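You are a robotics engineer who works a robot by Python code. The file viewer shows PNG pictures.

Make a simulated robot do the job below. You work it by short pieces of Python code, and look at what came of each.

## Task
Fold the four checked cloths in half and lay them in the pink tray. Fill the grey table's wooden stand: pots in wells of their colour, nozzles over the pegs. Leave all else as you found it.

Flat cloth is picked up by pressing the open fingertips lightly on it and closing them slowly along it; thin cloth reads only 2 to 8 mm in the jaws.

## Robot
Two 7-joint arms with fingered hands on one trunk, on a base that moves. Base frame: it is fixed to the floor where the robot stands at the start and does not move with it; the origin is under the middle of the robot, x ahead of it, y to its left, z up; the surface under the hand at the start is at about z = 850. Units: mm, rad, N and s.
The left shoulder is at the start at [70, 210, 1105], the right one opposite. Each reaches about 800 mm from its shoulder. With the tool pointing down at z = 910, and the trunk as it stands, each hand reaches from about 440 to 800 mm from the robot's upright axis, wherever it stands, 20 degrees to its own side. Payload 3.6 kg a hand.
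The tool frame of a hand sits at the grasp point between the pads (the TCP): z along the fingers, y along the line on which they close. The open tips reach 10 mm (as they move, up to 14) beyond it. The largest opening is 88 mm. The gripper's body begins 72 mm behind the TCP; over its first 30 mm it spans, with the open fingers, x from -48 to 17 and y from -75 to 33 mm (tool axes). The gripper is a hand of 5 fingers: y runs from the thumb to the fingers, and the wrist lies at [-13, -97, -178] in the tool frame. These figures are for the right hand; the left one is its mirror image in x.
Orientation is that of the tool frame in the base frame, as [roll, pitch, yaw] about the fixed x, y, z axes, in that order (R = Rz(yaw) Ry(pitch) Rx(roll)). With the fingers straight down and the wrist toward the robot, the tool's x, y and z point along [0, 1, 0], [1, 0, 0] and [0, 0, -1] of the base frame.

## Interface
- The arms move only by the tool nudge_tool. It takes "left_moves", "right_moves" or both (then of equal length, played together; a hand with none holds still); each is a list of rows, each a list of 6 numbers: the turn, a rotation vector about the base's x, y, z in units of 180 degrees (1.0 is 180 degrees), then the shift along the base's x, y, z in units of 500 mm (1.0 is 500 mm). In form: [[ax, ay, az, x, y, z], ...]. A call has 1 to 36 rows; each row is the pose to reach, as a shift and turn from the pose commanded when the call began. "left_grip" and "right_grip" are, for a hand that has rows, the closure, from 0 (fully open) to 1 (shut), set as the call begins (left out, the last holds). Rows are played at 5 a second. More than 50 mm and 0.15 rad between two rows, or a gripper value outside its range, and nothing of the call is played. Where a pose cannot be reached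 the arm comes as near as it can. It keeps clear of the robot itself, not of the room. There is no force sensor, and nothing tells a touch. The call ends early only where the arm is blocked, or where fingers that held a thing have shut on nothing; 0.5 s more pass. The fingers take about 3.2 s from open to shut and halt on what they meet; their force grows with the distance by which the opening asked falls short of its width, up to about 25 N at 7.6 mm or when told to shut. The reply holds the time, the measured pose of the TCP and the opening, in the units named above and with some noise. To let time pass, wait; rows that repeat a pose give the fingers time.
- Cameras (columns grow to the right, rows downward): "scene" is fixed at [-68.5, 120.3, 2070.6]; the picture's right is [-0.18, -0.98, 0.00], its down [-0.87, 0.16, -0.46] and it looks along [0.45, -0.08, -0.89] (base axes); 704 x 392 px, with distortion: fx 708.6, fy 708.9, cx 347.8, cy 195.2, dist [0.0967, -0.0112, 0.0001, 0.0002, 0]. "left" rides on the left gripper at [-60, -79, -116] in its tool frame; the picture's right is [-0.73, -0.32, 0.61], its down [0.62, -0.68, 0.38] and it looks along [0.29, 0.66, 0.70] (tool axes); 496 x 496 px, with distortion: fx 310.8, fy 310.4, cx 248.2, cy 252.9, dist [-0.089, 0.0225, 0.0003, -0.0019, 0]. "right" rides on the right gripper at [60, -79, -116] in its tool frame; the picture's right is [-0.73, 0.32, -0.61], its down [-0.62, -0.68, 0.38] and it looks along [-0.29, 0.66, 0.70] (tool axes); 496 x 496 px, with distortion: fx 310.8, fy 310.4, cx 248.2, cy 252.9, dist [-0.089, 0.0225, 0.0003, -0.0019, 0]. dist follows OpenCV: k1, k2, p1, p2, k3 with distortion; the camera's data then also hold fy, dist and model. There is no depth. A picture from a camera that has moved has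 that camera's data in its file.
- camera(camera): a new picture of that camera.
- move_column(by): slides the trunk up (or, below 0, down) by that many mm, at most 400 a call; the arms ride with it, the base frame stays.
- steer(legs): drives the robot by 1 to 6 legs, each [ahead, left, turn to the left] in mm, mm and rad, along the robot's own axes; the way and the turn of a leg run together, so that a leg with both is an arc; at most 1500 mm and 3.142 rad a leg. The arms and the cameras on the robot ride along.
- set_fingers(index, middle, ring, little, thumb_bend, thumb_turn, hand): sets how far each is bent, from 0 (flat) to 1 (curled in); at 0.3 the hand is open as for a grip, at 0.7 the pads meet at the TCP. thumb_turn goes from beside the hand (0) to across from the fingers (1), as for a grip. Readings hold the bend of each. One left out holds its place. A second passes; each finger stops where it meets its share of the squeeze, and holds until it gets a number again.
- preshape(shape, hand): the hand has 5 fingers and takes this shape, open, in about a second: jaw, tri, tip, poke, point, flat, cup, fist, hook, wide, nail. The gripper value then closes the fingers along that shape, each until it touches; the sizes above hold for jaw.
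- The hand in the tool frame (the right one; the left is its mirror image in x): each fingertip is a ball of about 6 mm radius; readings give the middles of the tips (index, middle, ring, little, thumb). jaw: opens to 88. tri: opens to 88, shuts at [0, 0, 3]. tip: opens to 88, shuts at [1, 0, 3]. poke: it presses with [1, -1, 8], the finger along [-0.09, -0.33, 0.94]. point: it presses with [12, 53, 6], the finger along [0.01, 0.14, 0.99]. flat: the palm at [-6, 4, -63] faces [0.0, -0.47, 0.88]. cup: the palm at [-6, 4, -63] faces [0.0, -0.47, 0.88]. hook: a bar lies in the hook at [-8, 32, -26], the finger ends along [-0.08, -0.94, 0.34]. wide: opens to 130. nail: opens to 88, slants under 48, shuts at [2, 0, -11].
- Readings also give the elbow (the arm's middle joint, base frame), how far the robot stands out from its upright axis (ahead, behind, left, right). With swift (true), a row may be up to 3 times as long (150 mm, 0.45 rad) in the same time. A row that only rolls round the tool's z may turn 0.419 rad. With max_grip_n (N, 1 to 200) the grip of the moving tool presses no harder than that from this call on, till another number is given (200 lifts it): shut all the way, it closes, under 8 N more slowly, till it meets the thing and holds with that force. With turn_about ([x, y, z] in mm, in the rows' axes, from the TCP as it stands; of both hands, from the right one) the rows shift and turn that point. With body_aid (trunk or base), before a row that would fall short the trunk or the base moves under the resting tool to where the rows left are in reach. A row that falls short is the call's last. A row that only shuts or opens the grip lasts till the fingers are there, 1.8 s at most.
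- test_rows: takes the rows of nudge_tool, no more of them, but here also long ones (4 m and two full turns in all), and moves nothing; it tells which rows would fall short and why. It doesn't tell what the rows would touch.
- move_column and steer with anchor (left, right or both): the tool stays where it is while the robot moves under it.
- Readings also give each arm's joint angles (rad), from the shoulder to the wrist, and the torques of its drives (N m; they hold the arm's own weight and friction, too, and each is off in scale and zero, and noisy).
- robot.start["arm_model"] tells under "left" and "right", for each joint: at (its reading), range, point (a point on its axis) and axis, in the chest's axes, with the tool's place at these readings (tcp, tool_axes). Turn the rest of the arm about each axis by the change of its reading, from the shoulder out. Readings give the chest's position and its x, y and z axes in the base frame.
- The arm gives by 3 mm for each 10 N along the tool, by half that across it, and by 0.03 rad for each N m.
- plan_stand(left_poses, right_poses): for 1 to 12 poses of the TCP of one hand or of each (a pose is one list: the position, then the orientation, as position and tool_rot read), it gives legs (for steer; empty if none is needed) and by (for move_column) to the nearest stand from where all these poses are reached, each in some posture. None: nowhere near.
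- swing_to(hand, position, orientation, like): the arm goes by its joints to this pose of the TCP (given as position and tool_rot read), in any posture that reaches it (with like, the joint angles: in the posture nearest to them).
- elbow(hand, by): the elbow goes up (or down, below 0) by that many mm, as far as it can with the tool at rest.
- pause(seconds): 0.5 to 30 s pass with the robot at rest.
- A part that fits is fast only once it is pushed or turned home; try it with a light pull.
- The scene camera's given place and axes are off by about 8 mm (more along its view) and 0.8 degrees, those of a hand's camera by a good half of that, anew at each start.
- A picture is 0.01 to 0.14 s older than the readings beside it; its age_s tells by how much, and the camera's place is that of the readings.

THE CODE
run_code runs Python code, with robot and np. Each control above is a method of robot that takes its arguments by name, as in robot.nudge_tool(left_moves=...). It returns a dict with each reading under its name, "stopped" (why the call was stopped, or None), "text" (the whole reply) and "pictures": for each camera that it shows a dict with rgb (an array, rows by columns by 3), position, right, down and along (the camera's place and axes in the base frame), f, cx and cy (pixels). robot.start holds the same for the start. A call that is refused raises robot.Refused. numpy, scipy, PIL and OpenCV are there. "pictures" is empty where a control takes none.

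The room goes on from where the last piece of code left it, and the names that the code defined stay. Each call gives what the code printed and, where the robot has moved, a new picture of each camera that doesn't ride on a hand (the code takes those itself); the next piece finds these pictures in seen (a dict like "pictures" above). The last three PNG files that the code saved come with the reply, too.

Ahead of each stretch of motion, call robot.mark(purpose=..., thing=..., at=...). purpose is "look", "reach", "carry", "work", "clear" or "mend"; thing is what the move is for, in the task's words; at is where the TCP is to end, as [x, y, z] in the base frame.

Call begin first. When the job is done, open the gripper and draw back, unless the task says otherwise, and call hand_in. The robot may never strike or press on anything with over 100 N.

Request:
begin()

```text
The code runs in /workdir/runs/start0.
clock: 0.0
left_position: [452.7, 134.3, 970.0]
left_tool_rot: [-3.14, -0.002, 1.572]
left_grip_width: 87.6
left_shape: jaw
left_bend: [0.3, 0.3, 0.3, 0.3, 0.3, 0.97]
left_fingertips: [[-4.9, 49.3, 1.8], [8.6, 50.3, 2.6], [23.2, 49.9, -0.3], [35.7, 47.8, -16.9], [0.7, -49.3, 0.6]]
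left_joint angles: [2.197, 0.808, -2.091, 2.316, 1.18, -1.199, 1.587]
left_joint torques: [10.08, -1.92, 5.31, -1.32, -0.49, 0.12, -0.12]
left_elbow: [265.0, 415.0, 1228.0]
right_position: [493.5, -282.8, 1003.2]
right_tool_rot: [-3.142, -0.002, 1.569]
right_grip_width: 87.6
right_shape: jaw
right_bend: [0.3, 0.3, 0.3, 0.3, 0.3, 0.97]
right_fingertips: [[5.5, 48.8, 1.3], [-8.9, 50.2, 3.3], [-23.1, 50.0, 0.0], [-36.0, 47.6, -15.8], [0.4, -49.7, 0.9]]
right_joint angles: [2.152, 1.248, -1.967, 2.119, -1.841, 1.194, -2.213]
right_joint torques: [9.78, -3.48, 6.0, -1.36, -0.3, -0.25, 0.04]
right_elbow: [179.0, -493.0, 1163.0]
trunk travel left (down, up): [-640.0, 300.0]
robot x, y, heading: [-0.2, 0.3, 0.002]
stands out: [560.0, 270.0, 490.0, 560.0]
chest position: [2.6, -0.5, 1104.4]
chest axes: [[1.0, 0.0, -0.0024], [0.0, 1.0, 0.0005], [0.0024, -0.0005, 1.0]]
at 0 s; pictures: scene
```

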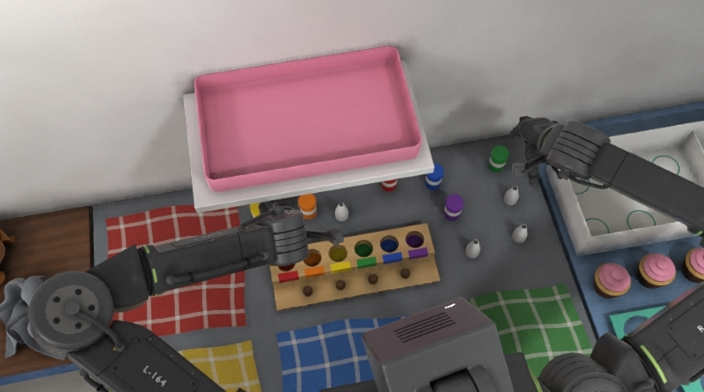

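```python
import json, cv2
from PIL import Image
print({k:(v if k not in('pictures','arm_model','text') else '..') for k,v in robot.start.items()})
print(robot.start['arm_model'])
P={}
for c in ['scene','left','right']:
    r=robot.camera(camera=c)
    p=r['pictures'][c]; P[c]=p
    print(c,{k:v for k,v in p.items() if k!='rgb'})
    im=Image.fromarray(p['rgb'])
    im.resize((im.width*2,im.height*2),Image.LANCZOS).save(c+'.png')
print(r['text'])
```

```text
{'stopped': None, 'text': '..', 'clock': 0.0, 'left_position': [452.7, 134.3, 970.0], 'left_tool_rot': [-3.14, -0.002, 1.572], 'left_grip_width': 87.6, 'left_shape': 'jaw', 'left_bend': [0.3, 0.3, 0.3, 0.3, 0.3, 0.97], 'left_fingertips': [[-4.9, 49.3, 1.8], [8.6, 50.3, 2.6], [23.2, 49.9, -0.3], [35.7, 47.8, -16.9], [0.7, -49.3, 0.6]], 'left_joint angles': [2.197, 0.808, -2.091, 2.316, 1.18, -1.199, 1.587], 'left_joint torques': [10.08, -1.92, 5.31, -1.32, -0.49, 0.12, -0.12], 'left_elbow': [265.0, 415.0, 1228.0], 'right_position': [493.5, -282.8, 1003.2], 'right_tool_rot': [-3.142, -0.002, 1.569], 'right_grip_width': 87.6, 'right_shape': 'jaw', 'right_bend': [0.3, 0.3, 0.3, 0.3, 0.3, 0.97], 'right_fingertips': [[5.5, 48.8, 1.3], [-8.9, 50.2, 3.3], [-23.1, 50.0, 0.0], [-36.0, 47.6, -15.8], [0.4, -49.7, 0.9]], 'right_joint angles': [2.152, 1.248, -1.967, 2.119, -1.841, 1.194, -2.213], 'right_joint torques': [9.78, -3.48, 6.0, -1.36, -0.3, -0.25, 0.04], 'right_elbow': [179.0, -493.0, 1163.0], 'trunk travel left (down, up)': [-640.0, 300.0], 'robot x, y, heading': [-0.2, 0.3, 0.002], 'stands out': [560.0, 270.0, 490.0, 560.0], 'chest position': [2.6, -0.5, 1104.4], 'chest axes': [[1.0, 0.0, -0.0024], [0.0, 1.0, 0.0005], [0.0024, -0.0005, 1.0]], 'pictures': '..', 'arm_model': '..'}
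{'left': {'at': [2.19824, 0.80844, -2.09021, 2.31605, 1.18002, -1.19869, 1.58668], 'range': [[-1.15192, 2.96706], [-0.40143, 2.56563], [-2.56563, 2.56563], [0.03491, 2.51327], [-2.86234, 2.86234], [-1.41372, 1.41372], [-3.00197, 3.00197]], 'point': [[67.4, 142.9, 0.2], [67.4, 210.8, 0.2], [118.7, 277.4, 37.6], [261.9, 415.3, 124.0], [309.1, 332.2, 104.2], [350.6, 147.8, 45.1], [383.8, 147.8, 1.3]], 'axis': [[0.0, -1.0, 0.0005], [-0.589, 0.0004, 0.8081], [-0.5581, -0.7234, -0.4064], [0.2212, 0.3423, -0.9132], [-0.2093, 0.9312, 0.2984], [-0.7964, 0.0147, -0.6046], [-0.6046, -0.0007, 0.7965]], 'slides': [False, False, False, False, False, False, False], 'tcp': [448.1, 135.3, -132.3], 'tool_axes': [[-0.0014, 1.0, -0.0001], [1.0, 0.0014, 0.0035], [0.0035, -0.0001, -1.0]]}, 'right': {'at': [2.15182, 1.24774, -1.96664, 2.119, -1.8415, 1.1945, -2.21255], 'range': [[-1.15192, 2.96706], [-0.40143, 2.56563], [-2.56563, 2.56563], [0.03491, 2.51327], [-2.86234, 2.86234], [-1.41372, 1.41372], [-3.00197, 3.00197]], 'point': [[67.4, -141.8, 0.4], [67.4, -209.7, 0.4], [91.8, -297.0, 16.5], [176.1, -492.1, 58.9], [259.1, -441.8, 69.9], [391.1, -294.5, 78.8], [424.4, -294.5, 35.1]], 'axis': [[0.0, -1.0, 0.0005], [0.5509, -0.0004, -0.8346], [0.265, -0.9482, 0.1754], [-0.2032, 0.1229, 0.9714], [0.6664, 0.7442, 0.0453], [-0.6369, 0.5998, -0.4844], [0.6054, 0.0001, -0.7959]], 'slides': [False, False, False, False, False, False, False], 'tcp': [488.8, -281.8, -98.5], 'tool_axes': [[0.0011, 1.0, 0.0009], [1.0, -0.0011, 0.0046], [0.0046, 0.0009, -1.0]]}}
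scene {'position': array([ -68.5,  120.3, 2070.6]), 'right': array([-0.1778, -0.9841,  0.    ]), 'down': array([-0.8726,  0.1577, -0.4622]), 'along': array([ 0.4548, -0.0822, -0.8868]), 'f': 708.6, 'cx': 347.8, 'cy': 195.2, 'fy': 708.9, 'dist': array([ 0.0967, -0.0112,  0.0001,  0.0002,  0.    ]), 'model': 'radial', 'age_s': 0.049}
left {'position': array([ 375. ,   73.5, 1085.4]), 'right': array([-0.3217, -0.7264, -0.6074]), 'down': array([-0.6833,  0.6221, -0.3822]), 'along': array([ 0.6555,  0.292 , -0.6965]), 'f': 310.8, 'cx': 248.2, 'cy': 252.9, 'fy': 310.4, 'dist': array([-0.089 ,  0.0225,  0.0003, -0.0019,  0.    ]), 'model': 'radial', 'age_s': 0.035}
right {'position': array([ 414.7, -223.6, 1119.3]), 'right': array([ 0.323, -0.727,  0.606]), 'down': array([-0.6812, -0.6231, -0.3843]), 'along': array([ 0.657 , -0.2887, -0.6965]), 'f': 310.8, 'cx': 248.2, 'cy': 252.9, 'fy': 310.4, 'dist': array([-0.089 ,  0.0225,  0.0003, -0.0019,  0.    ]), 'model': 'radial', 'age_s': 0.028}
taken
at 0 s; pictures: scene.png, left.png, right.png
```

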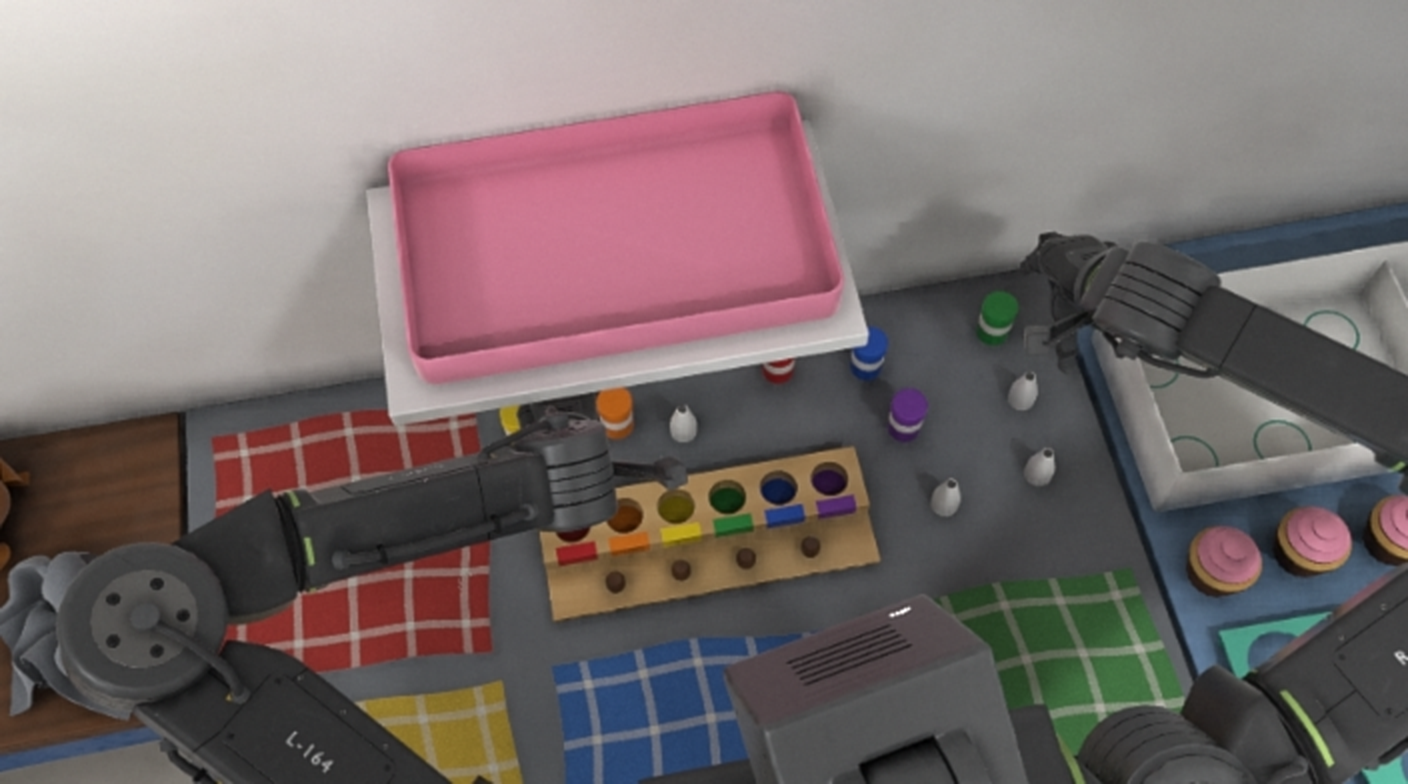

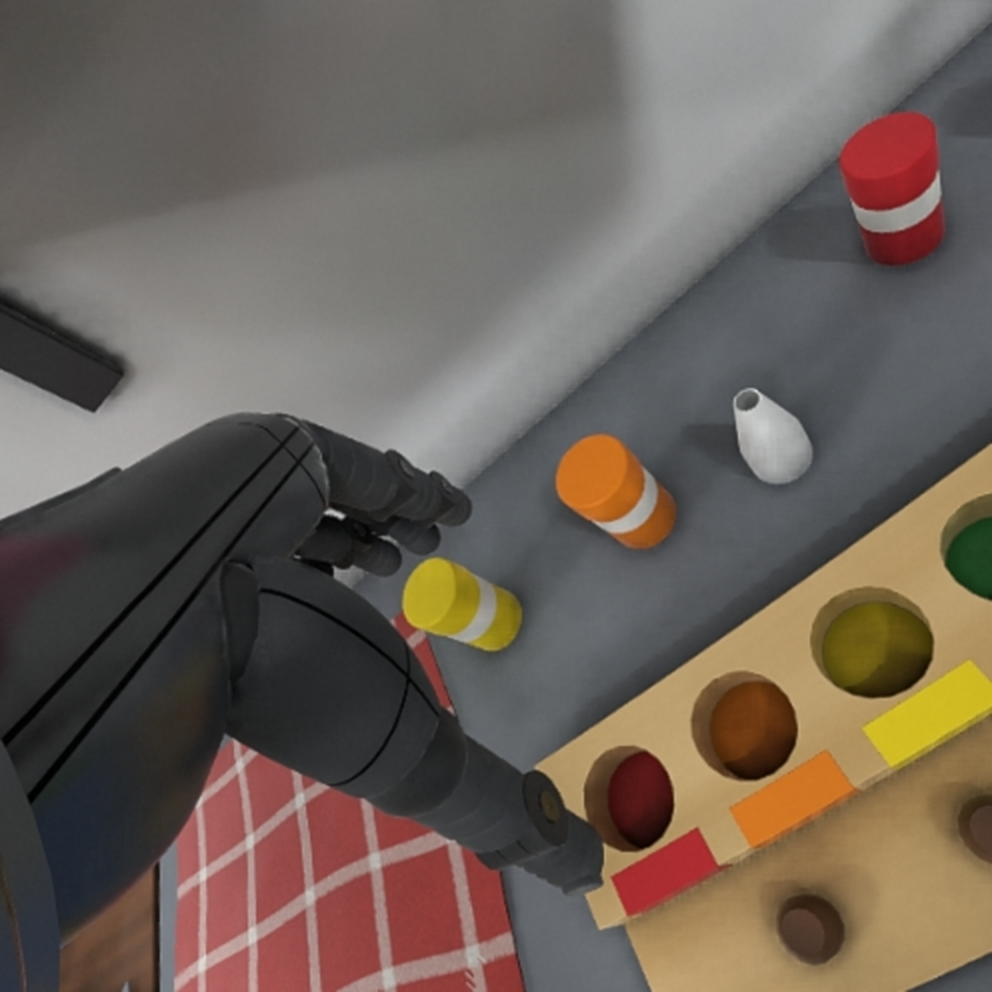

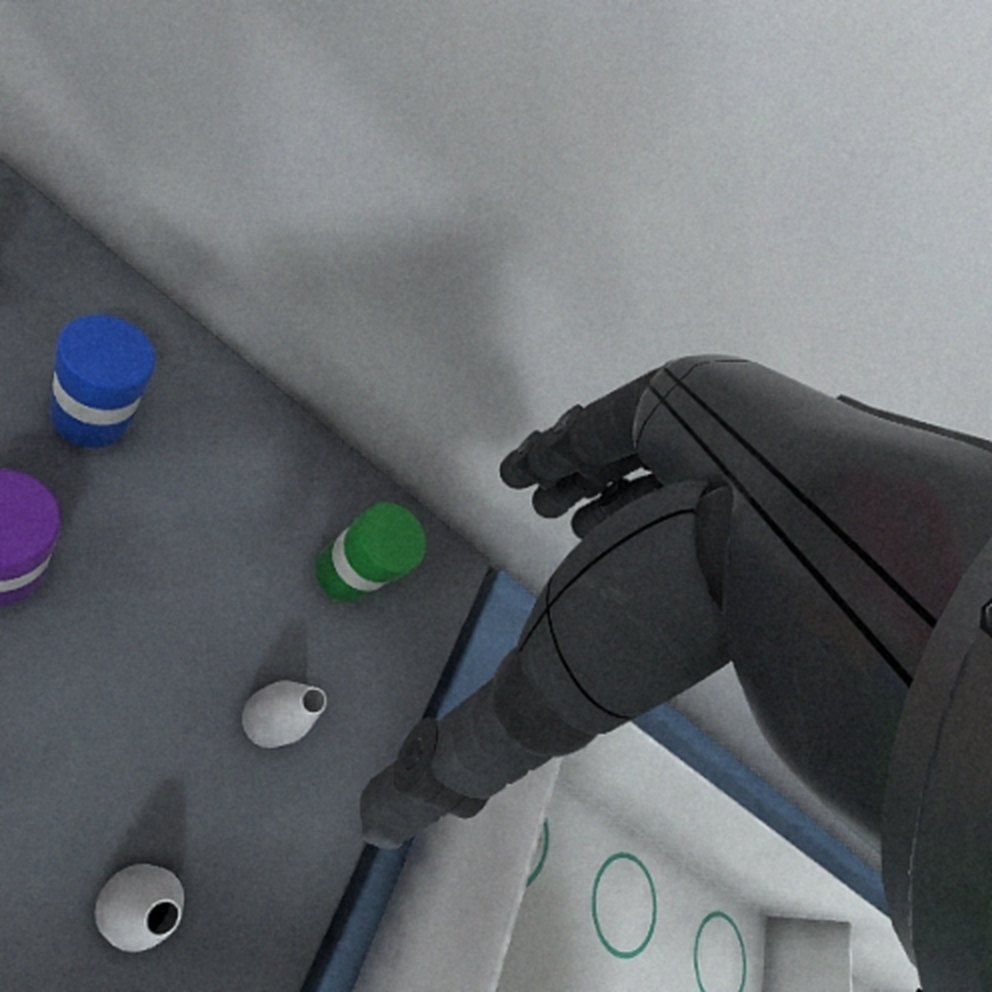

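```python
from scipy.spatial.transform import Rotation as Rot
np.set_printoptions(precision=1,suppress=True,linewidth=160)
def Kof(p): return np.array([[p['f'],0,p['cx']],[0,p.get('fy',p['f']),p['cy']],[0,0,1.]])
def Rof(p):
    R=np.stack([p['right'],p['down'],p['along']],1)
    u,s,v=np.linalg.svd(R); return u@v
def ray(p,uv):
    x=cv2.undistortPointsIter(np.array([[uv]],float),Kof(p),np.array(p['dist'],float),None,None,(3,50,1e-9))[0,0]
    d=Rof(p)@np.array([x[0],x[1],1.]); return np.array(p['position'],float),d/np.linalg.norm(d)
def onz(p,uv,z):
    o,d=ray(p,uv); return o+d*(z-o[2])/d[2]
def proj(p,X):
    X=np.atleast_2d(np.array(X,float)); c=(X-p['position'])@Rof(p)
    uv,_=cv2.projectPoints(c,np.zeros(3),np.zeros(3),Kof(p),np.array(p['dist'],float)); return uv[:,0]
def tri(obs):
    A=np.zeros((3,3));b=np.zeros(3);rs=[]
    for p,uv in obs:
        o,d=ray(p,uv);M=np.eye(3)-np.outer(d,d);A+=M;b+=M@o;rs.append((o,M))
    X=np.linalg.solve(A,b); return X,[round(float(np.linalg.norm(M@(X-o))),1) for o,M in rs]
def ortho(p,z,x0,x1,y0,y1,s=2.,grid=50,name=None):
    # picture up = +x, left = +y
    H=int((x1-x0)*s);W=int((y1-y0)*s)
    xs=x1-np.arange(H)/s; ys=y1-np.arange(W)/s
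    X=np.stack([np.repeat(xs,W),np.tile(ys,H),np.full(H*W,z)],1)
    c=(X-p['position'])@Rof(p)
    a=c[:,0]/c[:,2];b=c[:,1]/c[:,2];r2=a*a+b*b;k1,k2,p1,p2,k3=p['dist']
    f=1+k1*r2+k2*r2*r2
    u=(a*f+2*p1*a*b+p2*(r2+2*a*a))*p['f']+p['cx'];v=(b*f+p1*(r2+2*b*b)+2*p2*a*b)*p.get('fy',p['f'])+p['cy']
    u[(c[:,2]<=0)|(r2>2.5)]=-10
    im=cv2.remap(p['rgb'],u.reshape(H,W).astype('f4'),v.reshape(H,W).astype('f4'),cv2.INTER_CUBIC)
    im=np.ascontiguousarray(im)
    if grid:
        ov=im.copy()
        for x in np.arange(np.ceil(x0/grid)*grid,x1,grid):
            r=int((x1-x)*s);cv2.line(ov,(0,r),(W,r),(0,255,255),1)
        for y in np.arange(np.ceil(y0/grid)*grid,y1,grid):
            cc=int((y1-y)*s);cv2.line(ov,(cc,0),(cc,H),(0,255,255),1)
        im=cv2.addWeighted(im,.7,ov,.3,0)
        for x in np.arange(np.ceil(x0/grid)*grid,x1,grid):
            r=int((x1-x)*s);cv2.putText(im,str(int(x)),(2,r-2),0,.4,(255,255,0),1)
        for y in np.arange(np.ceil(y0/grid)*grid,y1,grid):
            cc=int((y1-y)*s);cv2.putText(im,str(int(y)),(cc+2,12),0,.4,(255,255,0),1)
    if name: Image.fromarray(im).save(name)
    return im
def crop(p,u0,v0,u1,v1,s,name,g=10):
    im=cv2.resize(p['rgb'][v0:v1,u0:u1],None,fx=s,fy=s,interpolation=cv2.INTER_CUBIC)
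    if g:
      for u in range(-(-u0//g)*g,u1,g):
        x=int((u-u0+.5)*s);cv2.line(im,(x,0),(x,6),(255,255,0),1)
        if u%(2*g)==0: cv2.putText(im,str(u),(x-10,18),0,.4,(255,255,0),1)
      for v in range(-(-v0//g)*g,v1,g):
        y=int((v-v0+.5)*s);cv2.line(im,(0,y),(6,y),(255,255,0),1)
        if v%(2*g)==0: cv2.putText(im,str(v),(8,y+4),0,.4,(255,255,0),1)
    Image.fromarray(im).save(name)
def avg(c,n=6):
    ps=[robot.camera(camera=c)['pictures'][c] for i in range(n)]
    p=dict(ps[0]);p['rgb']=np.mean([q['rgb'] for q in ps],0).round().astype('u1')
    for k in('position','right','down','along'):p[k]=np.mean([q[k] for q in ps],0)
    return p
P0={c:avg(c) for c in ['scene','left','right']}
ortho(P0['scene'],850,50,750,-550,650,1.2,name='o.png')
crop(P0['scene'],230,130,560,330,4,'c.png')
crop(P0['scene'],160,20,460,230,4,'d.png')
print(robot.camera(camera='scene')['clock'])
```

```text
Traceback (most recent call last):
  File "code2", line 65, in <module>
    print(robot.camera(camera='scene')['clock'])
          ~~~~~~~~~~~~~~~~~~~~~~~~~~~~^^^^^^^^^
KeyError: 'clock'
at 0 s; pictures: o.png, c.png, d.png
```

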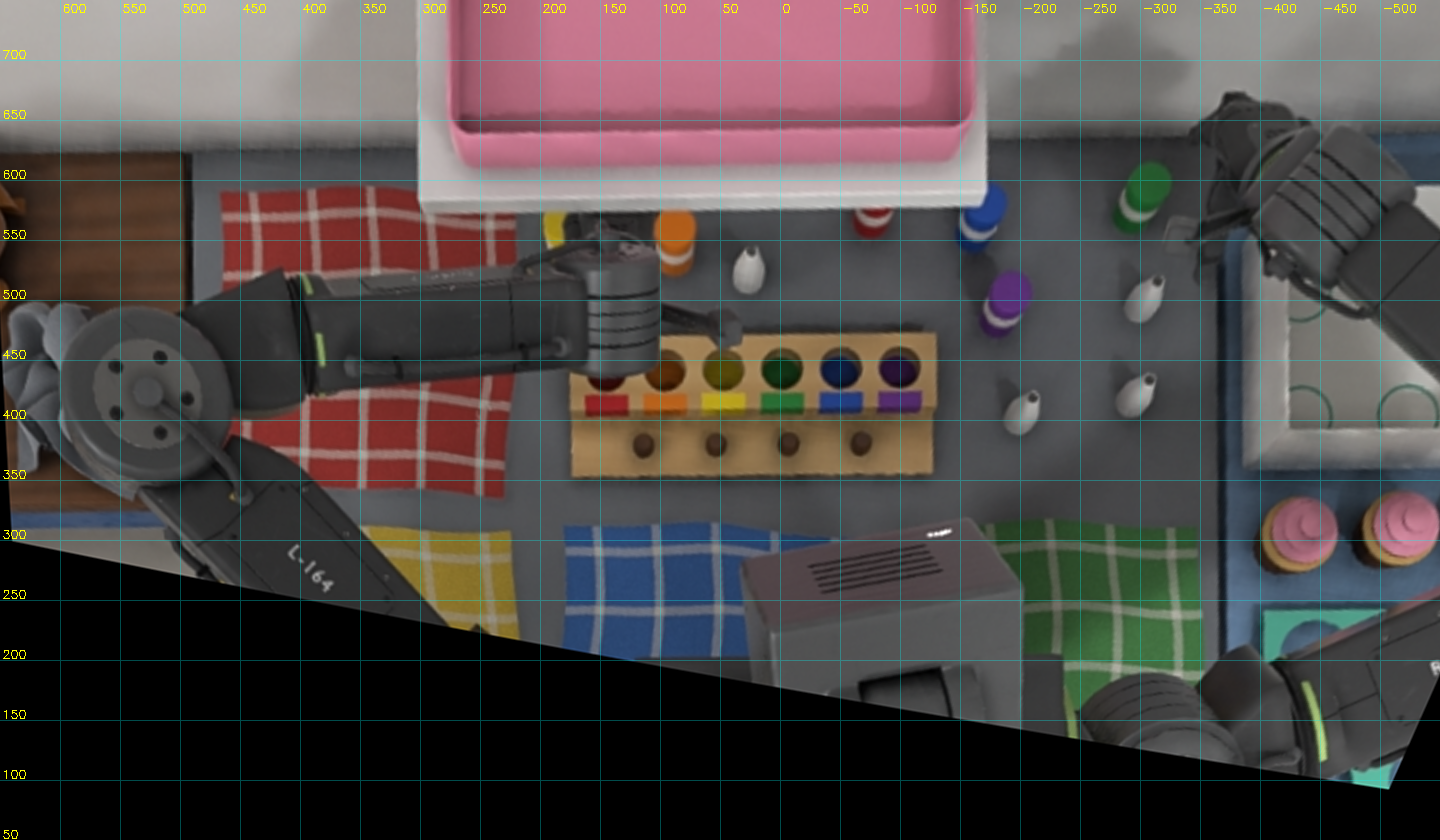

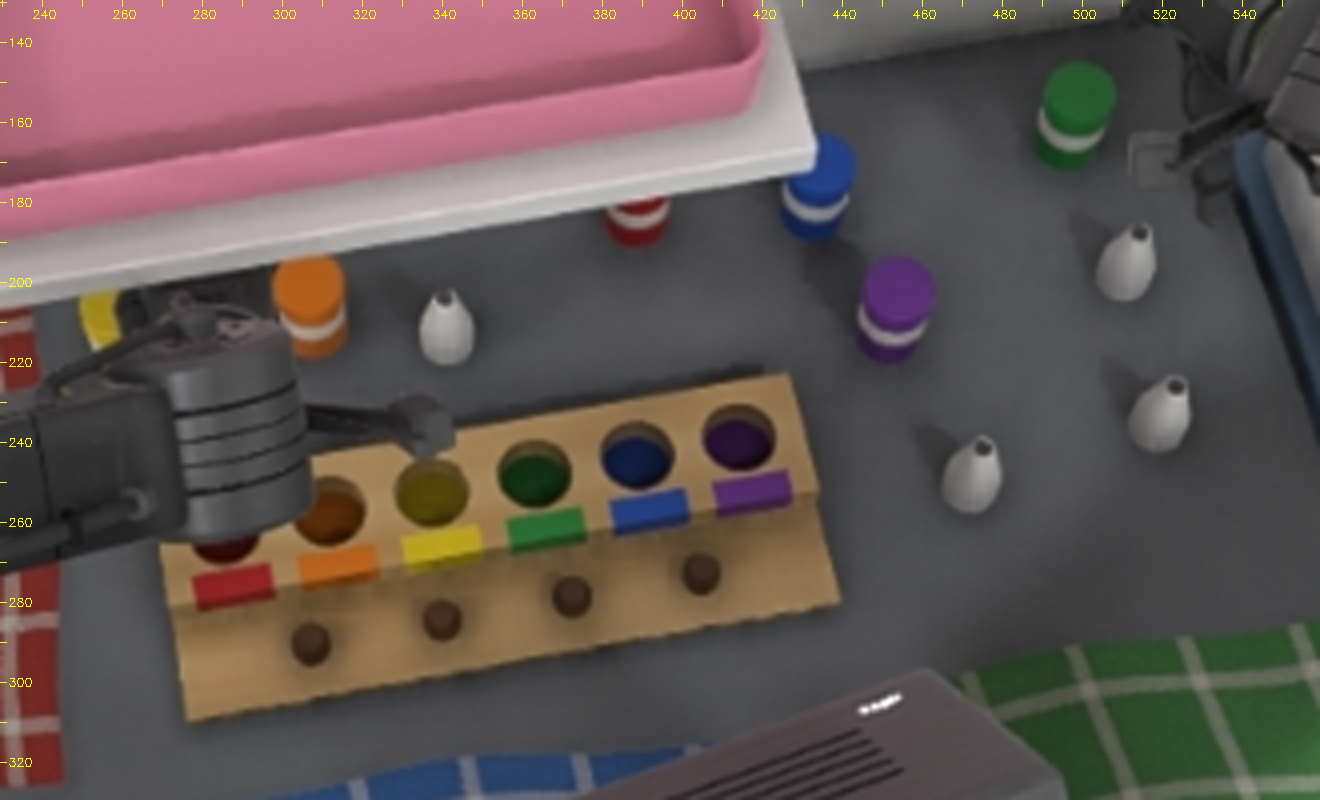

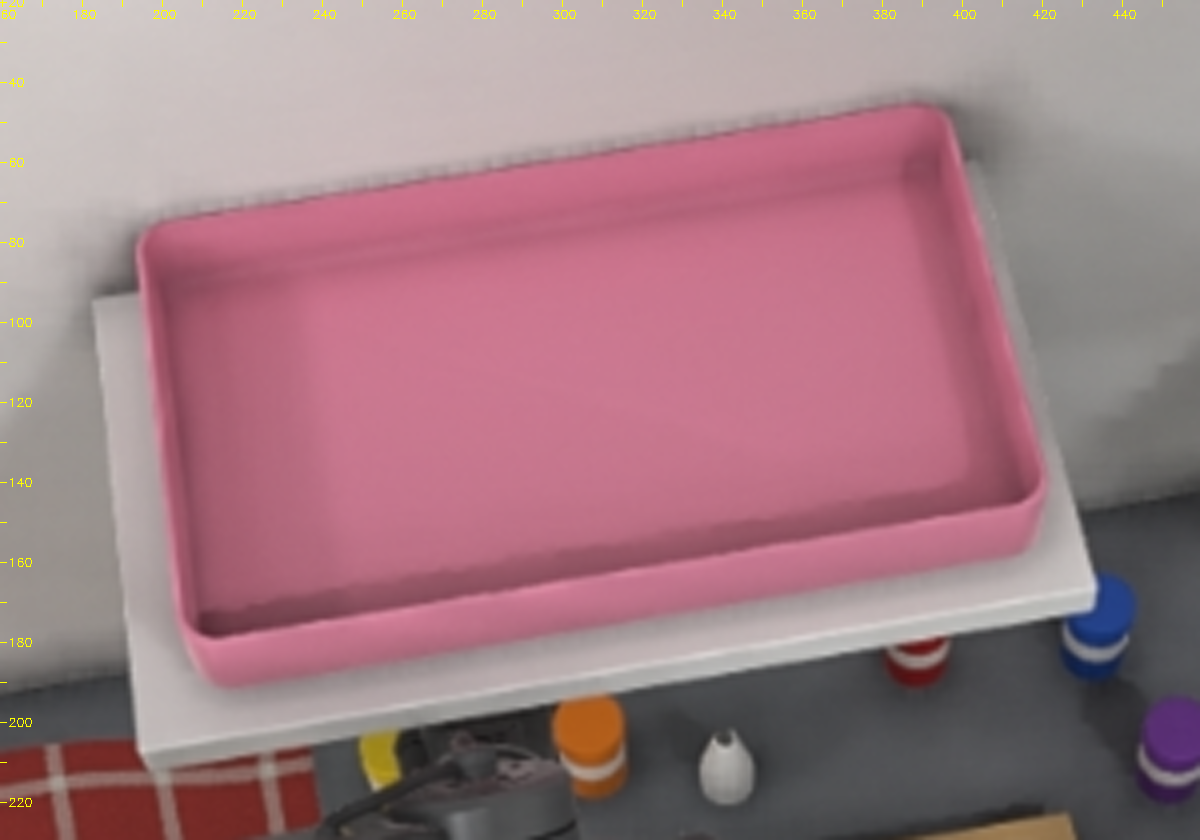

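```python
S,L,R=P0['scene'],P0['left'],P0['right']
def h(u,v): return (u/2-.25,v/2-.25)
def c4(x,y,u0=230,v0=130): return (u0+x/4-.5,v0+y/4-.5)
print('orange top',tri([(S,c4(309,287)),(L,h(594,473))]))
print('nozzle1 tip',tri([(S,c4(444,298)),(L,h(747,400))]))
print('peg1',tri([(S,c4(311,638)),(L,h(803,930))]))
print('yellow well',tri([(S,c4(432,492)),(L,h(872,642))]))
print('orange well',tri([(S,c4(329,510)),(L,h(744,725))]))
print('stand corner',tri([(S,c4(169,607)),(L,h(600,928))]))
print('green top',tri([(S,c4(1080,93)),(R,h(390,542))]))
print('blue top',tri([(S,c4(820,165)),(R,h(105,353))]))
print('noz far tip',tri([(S,c4(1140,233)),(R,h(314,700))]))
print('noz near tip',tri([(S,c4(1176,386)),(R,h(163,917))]))
print('table corner', onz(R,h(497,568),850), onz(R,h(0,160),850), onz(L,h(992,20),850), onz(L,h(470,485),850))
def onx(p,uv,x):
    o,d=ray(p,uv); return o+d*(x-o[0])/d[0]
d4=lambda x,y:c4(x,y,160,20)
for X in (620,630,640):
  a=onx(S,d4(93,299),X);b=onx(S,d4(978,162),X);print('shelf back',a,b)
  z=(a[2]+b[2])/2
  print(' front',onz(S,d4(140,752),z),onz(S,d4(1096,590),z))
  print(' tray bottom front',onz(S,d4(215,688),z),onz(S,d4(1030,550),z))
  for dz in (40,50,60): print(' rim',dz,onz(S,d4(190,635),z+dz),onz(S,d4(1045,495),z+dz),onz(S,d4(137,232),z+dz),onz(S,d4(945,100),z+dz))
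ortho(L,850,300,700,-150,450,2,name='o.png')
ortho(R,850,300,700,-550,-50,2,name='c.png')
```

```text
orange top (array([512.6,  96.6, 928.2]), [8.6, 8.6])
nozzle1 tip (array([540.5,  34.2, 855.8]), [9.6, 9.6])
peg1 (array([369.3, 119.8, 897.7]), [7.5, 7.5])
yellow well (array([413.9,  61.1, 924.3]), [9.5, 9.5])
orange well (array([408.4, 100.3, 940.3]), [4.4, 4.4])
stand corner (array([391.4, 174.4, 902.4]), [3.8, 3.8])
green top (array([ 548.1, -273.8,  931.7]), [6.0, 6.0])
blue top (array([ 541.7, -154. ,  919.4]), [1.8, 1.8])
noz far tip (array([ 468.6, -272.5,  954.9]), [5.4, 5.4])
noz near tip (array([ 412.5, -281.5,  904.9]), [6.7, 6.7])
table corner [ 630.7 -352.2  850. ] [630.4 -30.6 850. ] [ 626.2 -156.1  850. ] [623.2 181.7 850. ]
shelf back [ 620.   257.2 1157.5] [ 620.   -95.2 1163.6]
 front [ 417.7  255.1 1160.6] [ 421.9  -96.9 1160.6]
 tray bottom front [ 438.8  226.5 1160.6] [ 443.   -76.8 1160.6]
 rim 40 [ 439.   228.5 1200.6] [ 441.9  -78.5 1200.6] [ 615.3  232.2 1200.6] [ 623.4  -80.2 1200.6]
 rim 50 [ 433.1  227.2 1210.6] [ 436.   -76.2 1210.6] [ 607.5  230.9 1210.6] [ 615.5  -77.9 1210.6]
 rim 60 [ 427.3  226.  1220.6] [ 430.2  -73.9 1220.6] [ 599.6  229.7 1220.6] [ 607.5  -75.6 1220.6]
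shelf back [ 630.   259.2 1144.3] [ 630.   -98.4 1150.5]
 front [ 424.8  257.  1147.4] [ 429.1 -100.1 1147.4]
 tray bottom front [ 446.2  228.1 1147.4] [ 450.4  -79.6 1147.4]
 rim 40 [ 446.7  230.1 1187.4] [ 449.7  -81.5 1187.4] [ 625.7  233.9 1187.4] [ 633.9  -83.2 1187.4]
 rim 50 [ 440.8  228.9 1197.4] [ 443.8  -79.2 1197.4] [ 617.9  232.6 1197.4] [ 626.   -80.9 1197.4]
 rim 60 [ 435.   227.6 1207.4] [ 437.9  -76.9 1207.4] [ 610.   231.4 1207.4] [ 618.   -78.6 1207.4]
shelf back [ 640.   261.2 1131. ] [ 640.  -101.5 1137.3]
 front [ 431.8  259.  1134.1] [ 436.2 -103.2 1134.1]
 tray bottom front [ 453.6  229.6 1134.1] [ 457.8  -82.5 1134.1]
 rim 40 [ 454.4  231.7 1174.1] [ 457.4  -84.5 1174.1] [ 636.1  235.6 1174.1] [ 644.5  -86.3 1174.1]
 rim 50 [ 448.5  230.5 1184.1] [ 451.5  -82.2 1184.1] [ 628.3  234.3 1184.1] [ 636.5  -84.  1184.1]
 rim 60 [ 442.7  229.3 1194.1] [ 445.7  -79.9 1194.1] [ 620.4  233.1 1194.1] [ 628.6  -81.7 1194.1]
at 0 s; pictures: o.png, c.png
```

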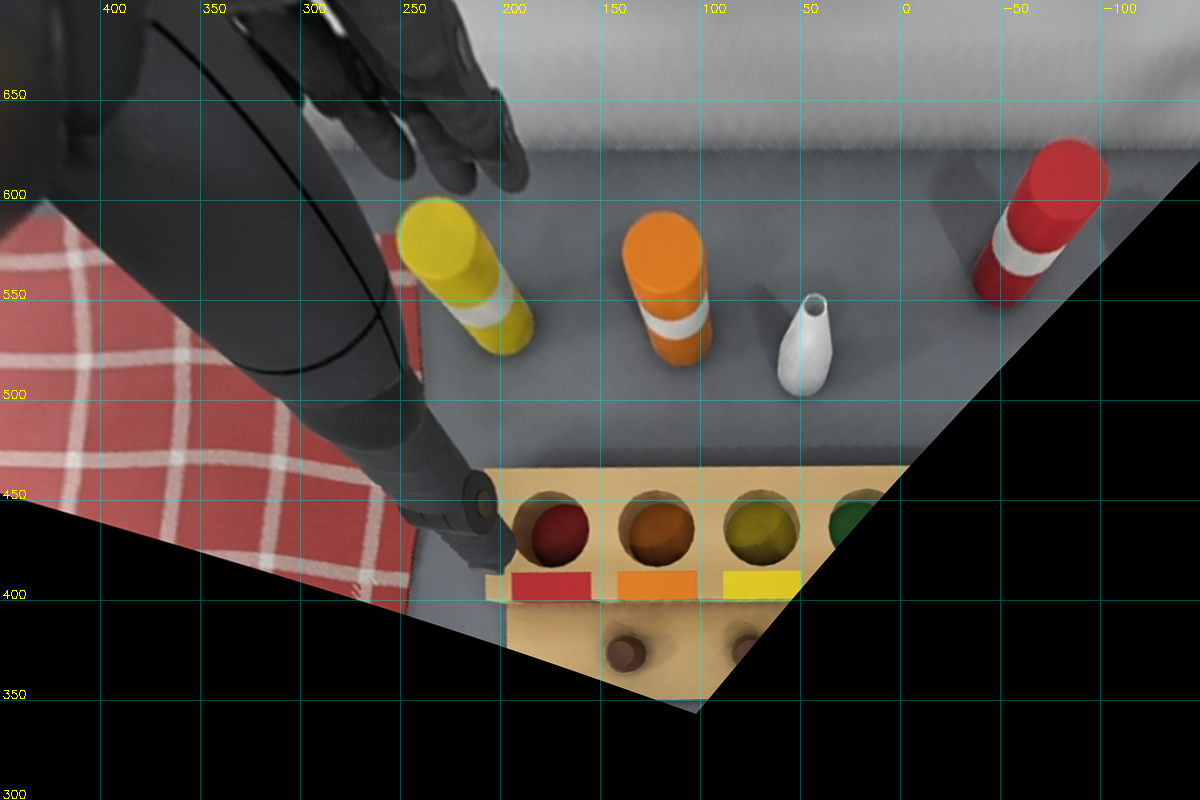

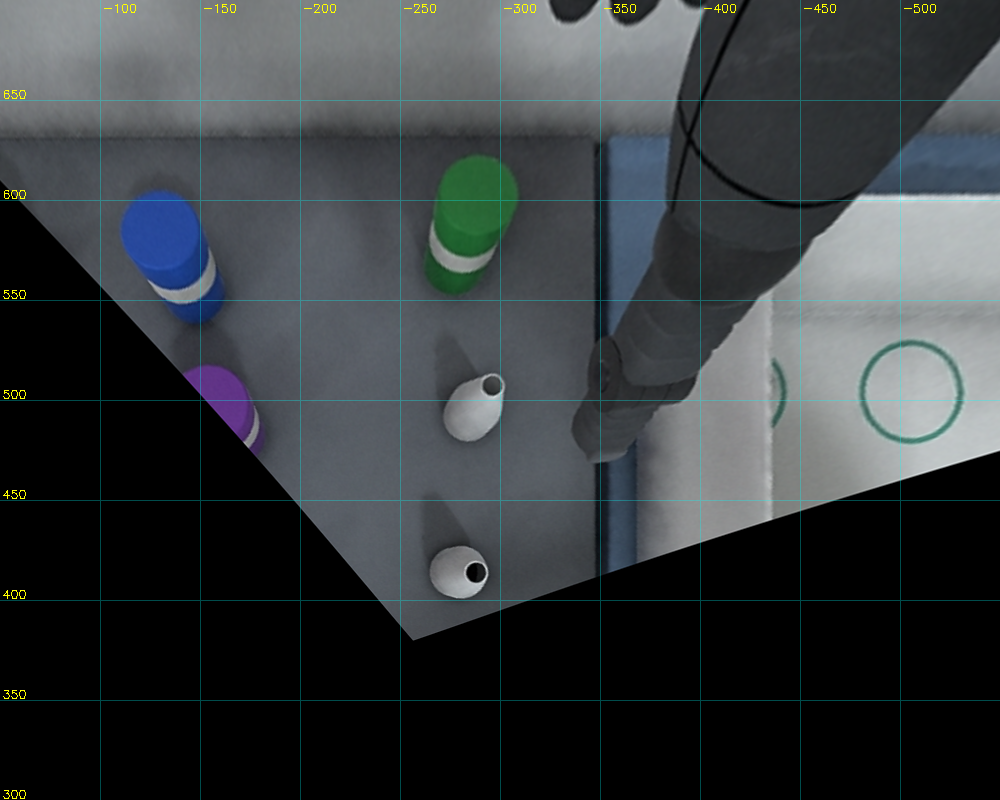

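```python
AM=robot.start['arm_model']
def fk(hand,q):
    m=AM[hand];T=np.eye(4);pts=[];axs=[]
    for i in range(7):
        a=np.array(m['axis'][i]);a=a/np.linalg.norm(a);p=np.array(m['point'][i])
        pts.append(T[:3,:3]@p+T[:3,3]);axs.append(T[:3,:3]@a)
        Ri=Rot.from_rotvec(a*(q[i]-m['at'][i])).as_matrix();Ti=np.eye(4);Ti[:3,:3]=Ri;Ti[:3,3]=p-Ri@p
        T=T@Ti
    return T[:3,:3]@np.array(m['tcp'])+T[:3,3],T[:3,:3]@np.array(m['tool_axes']).T,np.array(pts),np.array(axs)
def ik(hand,p,Rt,q0,chest,it=80,center=0.0):
    q=np.array(q0,float);rg=np.array(AM[hand]['range']);p=np.array(p,float)-chest
    for k in range(it):
        x,Rr,pts,axs=fk(hand,q)
        e=np.r_[(p-x)/300,Rot.from_matrix(Rt@Rr.T).as_rotvec()]
        J=np.r_[np.cross(axs,x-pts).T/300,axs.T]
        Ji=J.T@np.linalg.inv(J@J.T+1e-3*np.eye(6))
        dq=Ji@e
        if center and k<it-15:
            mid=rg.mean(1);hw=(rg[:,1]-rg[:,0])/2
            dq+=(np.eye(7)-Ji@J)@(-center*((q-mid)/hw)**3)
        q=np.clip(q+dq*min(1,.4/(np.abs(dq).max()+1e-9)),rg[:,0]+.02,rg[:,1]-.02)
        if not center and np.abs(e).max()<1e-4:break
    return q,np.linalg.norm(e[:3])*300,np.linalg.norm(e[3:]),pts+chest
RD=np.array([[0,1,0],[1,0,0],[0,0,-1.]]).T
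def ori(yaw=0,tilt=0,roll=0):
    # tilt>0: fingers lean forward (away from the robot)
    return Rot.from_euler('z',yaw,degrees=True).as_matrix()@Rot.from_euler('y',-tilt,degrees=True).as_matrix()@Rot.from_euler('x',roll,degrees=True).as_matrix()@RD
def Rrd(r,hand): return Rot.from_euler('xyz',r[hand+'_tool_rot']).as_matrix()
np.set_printoptions(precision=2)
for dz in (0,150,220,300):
  print('trunk',dz)
  for (x,z,t) in [(280,860,0),(340,860,0),(420,860,0),(500,860,0),(600,860,0),(340,1050,0),(480,1330,20),(600,1330,20),(700,1180,20),(700,1180,0),(760,1180,30)]:
    q,e,er,pts=ik('left',[x,95,z],ori(0,t),AM['left']['at'],np.array([2.6,0,1104+dz]),center=.3)
    print('  ',(x,z,t),round(e,1),round(er,3),q,'elbow',pts[3].round())
r0=robot.start
ims=[]
for hand in('left','right'):
    p=P0[hand];Rt=Rrd(r0,hand)
    X=np.array(r0[hand+'_fingertips'])@Rt.T+r0[hand+'_position']
    im=cv2.resize(p['rgb'],None,fx=3,fy=3,interpolation=cv2.INTER_CUBIC)
    im=(255*(im/255.)**.6).astype('u1')
    for x,uv in zip(X,proj(p,X)):
        d=(x-p['position'])@p['along']
        cv2.circle(im,tuple(((uv+.5)*3).astype(int)),int(3*6*310/d),(255,255,0),1)
    Image.fromarray(im[600:1400,400:1100]).save(hand+'.png')
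```

```text
trunk 0
   (280, 860, 0) 129.4 0.325 [ 2.15  0.28 -2.37  2.49  0.77 -1.39  2.64] elbow [ 332.  276. 1252.]
   (340, 860, 0) 48.7 0.12 [ 1.97  0.51 -2.26  2.49  0.75 -1.39  2.27] elbow [ 334.  341. 1195.]
   (420, 860, 0) 1.2 0.006 [ 1.7   0.7  -1.97  2.36  0.76 -1.39  1.82] elbow [ 322.  387. 1125.]
   (500, 860, 0) 0.0 0.0 [ 1.54  0.69 -1.76  2.07  0.79 -1.33  1.53] elbow [ 324.  384. 1090.]
   (600, 860, 0) 0.0 0.0 [ 1.45  0.56 -1.61  1.64  0.85 -1.21  1.23] elbow [ 343.  350. 1069.]
   (340, 1050, 0) 12.2 0.035 [ 2.42  0.73 -1.8   2.49  1.59 -1.39  1.78] elbow [ 237.  394. 1287.]
   (480, 1330, 20) 0.9 0.004 [ 2.68  0.54 -1.8   1.62  1.67 -1.39  1.06] elbow [ 198.  344. 1351.]
   (600, 1330, 20) 0.2 0.001 [ 2.34  0.37 -1.59  1.16  1.42 -1.39  0.81] elbow [ 283.  294. 1311.]
   (700, 1180, 20) 0.0 0.0 [ 1.93  0.37 -1.48  1.16  1.07 -1.22  0.86] elbow [ 346.  294. 1213.]
   (700, 1180, 0) 6.5 0.032 [ 1.97 -0.01 -1.31  0.34  1.25 -1.39  0.35] elbow [ 349.  179. 1231.]
   (760, 1180, 30) 0.0 0.0 [ 1.76  0.26 -1.25  0.96  0.75 -1.07  0.76] elbow [ 366.  262. 1171.]
trunk 150
   (280, 860, 0) 0.0 0.0 [-0.53  0.2  -0.55  2.42 -0.45 -1.31  0.53] elbow [-61. 258. 979.]
   (340, 860, 0) 3.5 0.017 [-0.27  0.24 -0.55  2.31 -0.3  -1.39  0.58] elbow [ 14. 270. 957.]
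   (420, 860, 0) 9.9 0.049 [ 0.5   0.65 -1.16  2.1   0.11 -1.39  1.23] elbow [ 205.  376. 1032.]
   (500, 860, 0) 0.0 0.0 [ 0.75  0.6  -1.27  1.83  0.28 -1.29  1.23] elbow [ 260.  362. 1064.]
   (600, 860, 0) 0.0 0.0 [ 0.9   0.44 -1.25  1.4   0.43 -1.1   1.05] elbow [ 303.  316. 1082.]
   (340, 1050, 0) 61.7 0.163 [ 2.07  0.58 -2.15  2.49  0.92 -1.39  2.17] elbow [ 314.  359. 1369.]
   (480, 1330, 20) 0.1 0.001 [ 2.41  0.7  -1.75  2.1   1.32 -1.39  1.43] elbow [ 243.  386. 1439.]
   (600, 1330, 20) 0.0 0.0 [ 2.14  0.57 -1.65  1.67  1.17 -1.31  1.17] elbow [ 302.  353. 1399.]
   (700, 1180, 20) 0.0 0.0 [ 1.61  0.47 -1.44  1.41  0.74 -1.16  1.07] elbow [ 356.  324. 1269.]
   (700, 1180, 0) 0.0 0.0 [ 1.74  0.3  -1.53  1.    1.24 -1.25  0.75] elbow [ 367.  273. 1308.]
   (760, 1180, 30) 0.0 0.0 [ 1.4   0.34 -1.15  1.19  0.41 -1.02  0.92] elbow [ 366.  287. 1216.]
trunk 220
   (280, 860, 0) 0.0 0.0 [-0.44  0.36 -0.65  2.19 -0.46 -1.16  0.81] elbow [ -34.  303. 1049.]
   (340, 860, 0) 0.0 0.0 [-0.24  0.36 -0.66  2.09 -0.32 -1.21  0.8 ] elbow [  25.  302. 1033.]
   (420, 860, 0) 0.0 0.0 [ 0.13  0.45 -0.83  1.9  -0.11 -1.24  0.95] elbow [ 127.  325. 1044.]
   (500, 860, 0) 0.0 0.0 [ 0.45  0.46 -1.    1.64  0.08 -1.15  1.03] elbow [ 209.  324. 1074.]
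   (600, 860, 0) 0.0 0.0 [ 0.71  0.31 -1.07  1.18  0.26 -0.95  0.93] elbow [ 277.  281. 1107.]
   (340, 1050, 0) 29.4 0.06 [ 1.87  0.47 -2.32  2.49  0.63 -1.39  2.31] elbow [ 346.  332. 1387.]
   (480, 1330, 20) 0.1 0.001 [ 2.27  0.72 -1.8   2.25  1.13 -1.39  1.59] elbow [ 264.  393. 1481.]
   (600, 1330, 20) 0.0 0.0 [ 1.99  0.62 -1.66  1.81  1.   -1.29  1.29] elbow [ 314.  366. 1432.]
   (700, 1180, 20) 0.0 0.0 [ 1.39  0.47 -1.34  1.43  0.55 -1.13  1.08] elbow [ 354.  324. 1281.]
   (700, 1180, 0) 0.0 0.0 [ 1.6   0.33 -1.51  1.07  1.1  -1.18  0.82] elbow [ 370.  283. 1335.]
   (760, 1180, 30) 0.0 0.0 [ 1.21  0.31 -1.04  1.18  0.23 -0.95  0.92] elbow [ 356.  280. 1233.]
trunk 300
   (280, 860, 0) 0.0 0.0 [-0.34  0.4  -0.76  1.89 -0.52 -0.98  1.05] elbow [  -7.  313. 1124.]
   (340, 860, 0) 0.0 0.0 [-0.18  0.38 -0.75  1.8  -0.38 -0.99  0.99] elbow [  40.  305. 1112.]
   (420, 860, 0) 0.0 0.0 [ 0.08  0.36 -0.8   1.61 -0.22 -0.98  0.97] elbow [ 114.  298. 1112.]
   (500, 860, 0) 0.0 0.0 [ 0.34  0.31 -0.89  1.33 -0.06 -0.91  0.97] elbow [ 187.  283. 1128.]
   (600, 860, 0) 0.0 0.0 [ 0.66  0.13 -0.97  0.76  0.13 -0.67  0.87] elbow [ 271.  226. 1171.]
   (340, 1050, 0) 59.9 0.3 [ 0.17  0.61 -0.97  2.45 -0.08 -1.39  1.07] elbow [ 133.  369. 1147.]
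   (480, 1330, 20) 0.9 0.005 [ 2.12  0.71 -1.91  2.35  0.88 -1.39  1.76] elbow [ 288.  390. 1527.]
   (600, 1330, 20) 0.0 0.0 [ 1.77  0.65 -1.63  1.9   0.78 -1.3   1.38] elbow [ 326.  374. 1456.]
   (700, 1180, 20) 0.0 0.0 [ 1.12  0.41 -1.15  1.39  0.32 -1.08  1.02] elbow [ 338.  310. 1289.]
   (700, 1180, 0) 0.0 0.0 [ 1.41  0.32 -1.42  1.06  0.93 -1.11  0.84] elbow [ 367.  280. 1360.]
   (760, 1180, 30) 0.0 0.0 [ 1.03  0.24 -0.94  1.1   0.04 -0.82  0.93] elbow [ 340.  262. 1264.]
at 0 s; pictures: left.png, right.png
```

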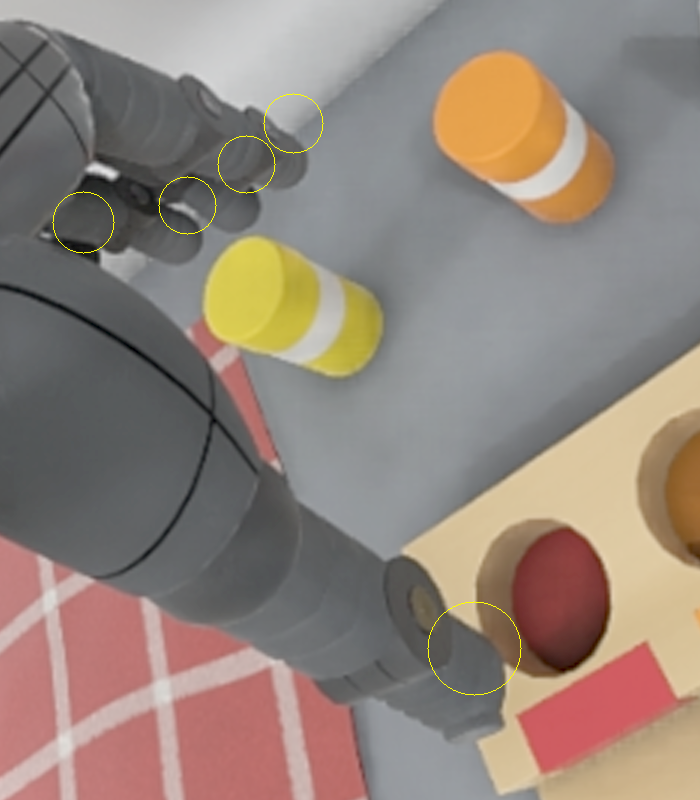

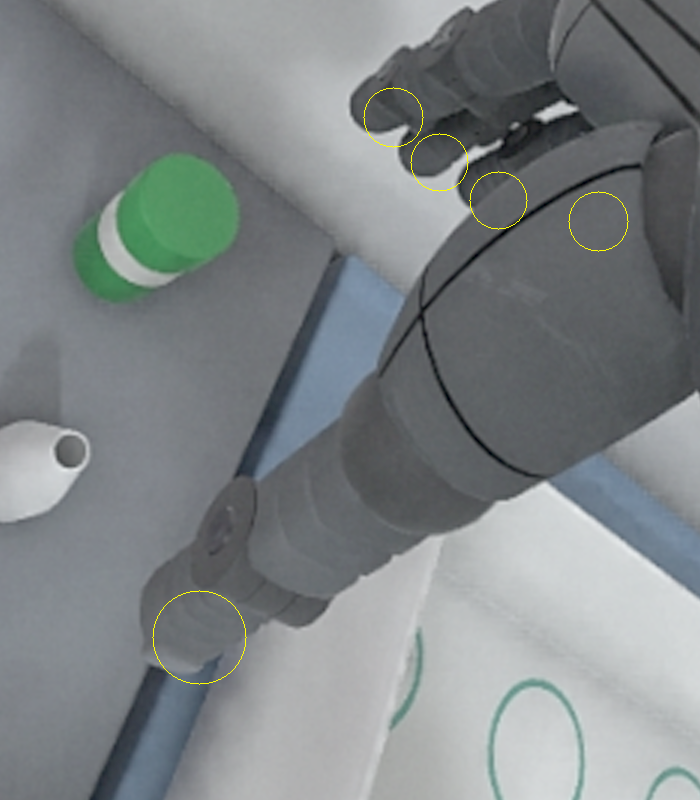

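```python
from scipy.interpolate import PchipInterpolator
from scipy.spatial.transform import Slerp
ST=dict(robot.start)
LOG=[]
def upd(r,show=True):
    global ST
    ST.update({k:v for k,v in r.items() if k not in('pictures',)})
    if show:
        print('stopped:',r.get('stopped'),'| t',r.get('clock'),'| base',r.get('robot x, y, heading'),'chest',r.get('chest position'))
        for hd in('left','right'):
            print(' ',hd,ST[hd+'_position'],ST[hd+'_tool_rot'],'w',ST[hd+'_grip_width'],'elb',ST[hd+'_elbow'],'q',ST[hd+'_joint angles'])
    return r
def pose(hd): return np.array(ST[hd+'_position'],float),Rrd(ST,hd)
def tag(p,c):
    p['cam']=c
    if c!='scene':
        p['tp'],p['tR']=pose(c);p['tips']=np.array(ST[c+'_fingertips'])
    p['base']=list(ST['robot x, y, heading'])
    LOG.append(p);p['id']=len(LOG)-1
    return p
for c in P0: tag(P0[c],c)
def snap(c,n=4,save=True,s=2):
    p=tag(avg(c,n),c)
    if save:
        im=Image.fromarray(p['rgb']);im.resize((im.width*s,im.height*s),Image.LANCZOS).save(c+'.png')
    print('pic',c,p['id'],p['position'])
    return p
robot.mark(purpose='reach',thing='blue checked cloth',at=[135,190,970])
r=upd(robot.steer(legs=[[-320,60,0]]))
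print(r['text'])
for c in('scene','left','right'): snap(c)
```

```text
stopped: None | t 2.9 | base [-318.7, 62.0, -0.001] chest [-314.5, 60.7, 1104.4]
  left [135.4, 194.9, 969.7] [-3.138, -0.002, 1.571] w 87.6 elb [-52.0, 475.0, 1228.0] q [2.197, 0.808, -2.089, 2.316, 1.182, -1.199, 1.587]
  right [176.2, -222.6, 1003.0] [-3.14, -0.002, 1.569] w 87.6 elb [-139.0, -432.0, 1163.0] q [2.152, 1.248, -1.967, 2.117, -1.84, 1.194, -2.215]
clock: 2.9
left_position: [135.4, 194.9, 969.7]
left_tool_rot: [-3.138, -0.002, 1.571]
left_grip_width: 87.6
left_shape: jaw
left_bend: [0.3, 0.3, 0.3, 0.3, 0.3, 0.97]
left_fingertips: [[-4.9, 49.3, 1.8], [8.6, 50.3, 2.6], [23.2, 49.9, -0.3], [35.7, 47.8, -16.9], [0.7, -49.3, 0.6]]
left_joint angles: [2.197, 0.808, -2.089, 2.316, 1.182, -1.199, 1.587]
left_joint torques: [10.3, -2.11, 5.64, -0.95, -0.45, 0.01, -0.03]
left_elbow: [-52.0, 475.0, 1228.0]
right_position: [176.2, -222.6, 1003.0]
right_tool_rot: [-3.14, -0.002, 1.569]
right_grip_width: 87.6
right_shape: jaw
right_bend: [0.3, 0.3, 0.3, 0.3, 0.3, 0.97]
right_fingertips: [[5.5, 48.8, 1.3], [-8.9, 50.2, 3.3], [-23.1, 50.0, 0.0], [-36.0, 47.6, -15.8], [0.4, -49.7, 0.9]]
right_joint angles: [2.152, 1.248, -1.967, 2.117, -1.84, 1.194, -2.215]
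right_joint torques: [10.24, -2.97, 6.15, -0.95, -0.26, -0.2, 0.03]
right_elbow: [-139.0, -432.0, 1163.0]
trunk travel left (down, up): [-640.0, 300.0]
robot x, y, heading: [-318.7, 62.0, -0.001]
stands out: [560.0, 270.0, 490.0, 560.0]
chest position: [-314.5, 60.7, 1104.4]
chest axes: [[1.0, -0.0014, -0.0028], [0.0014, 1.0, 0.0006], [0.0028, -0.0006, 1.0]]
pic scene 3 [ -68.5  120.3 2070.6]
pic left 4 [  57.9  134.  1085.2]
pic right 5 [  97.6 -163.4 1119.4]
at 3 s; pictures: scene, scene.png, left.png, right.png
```

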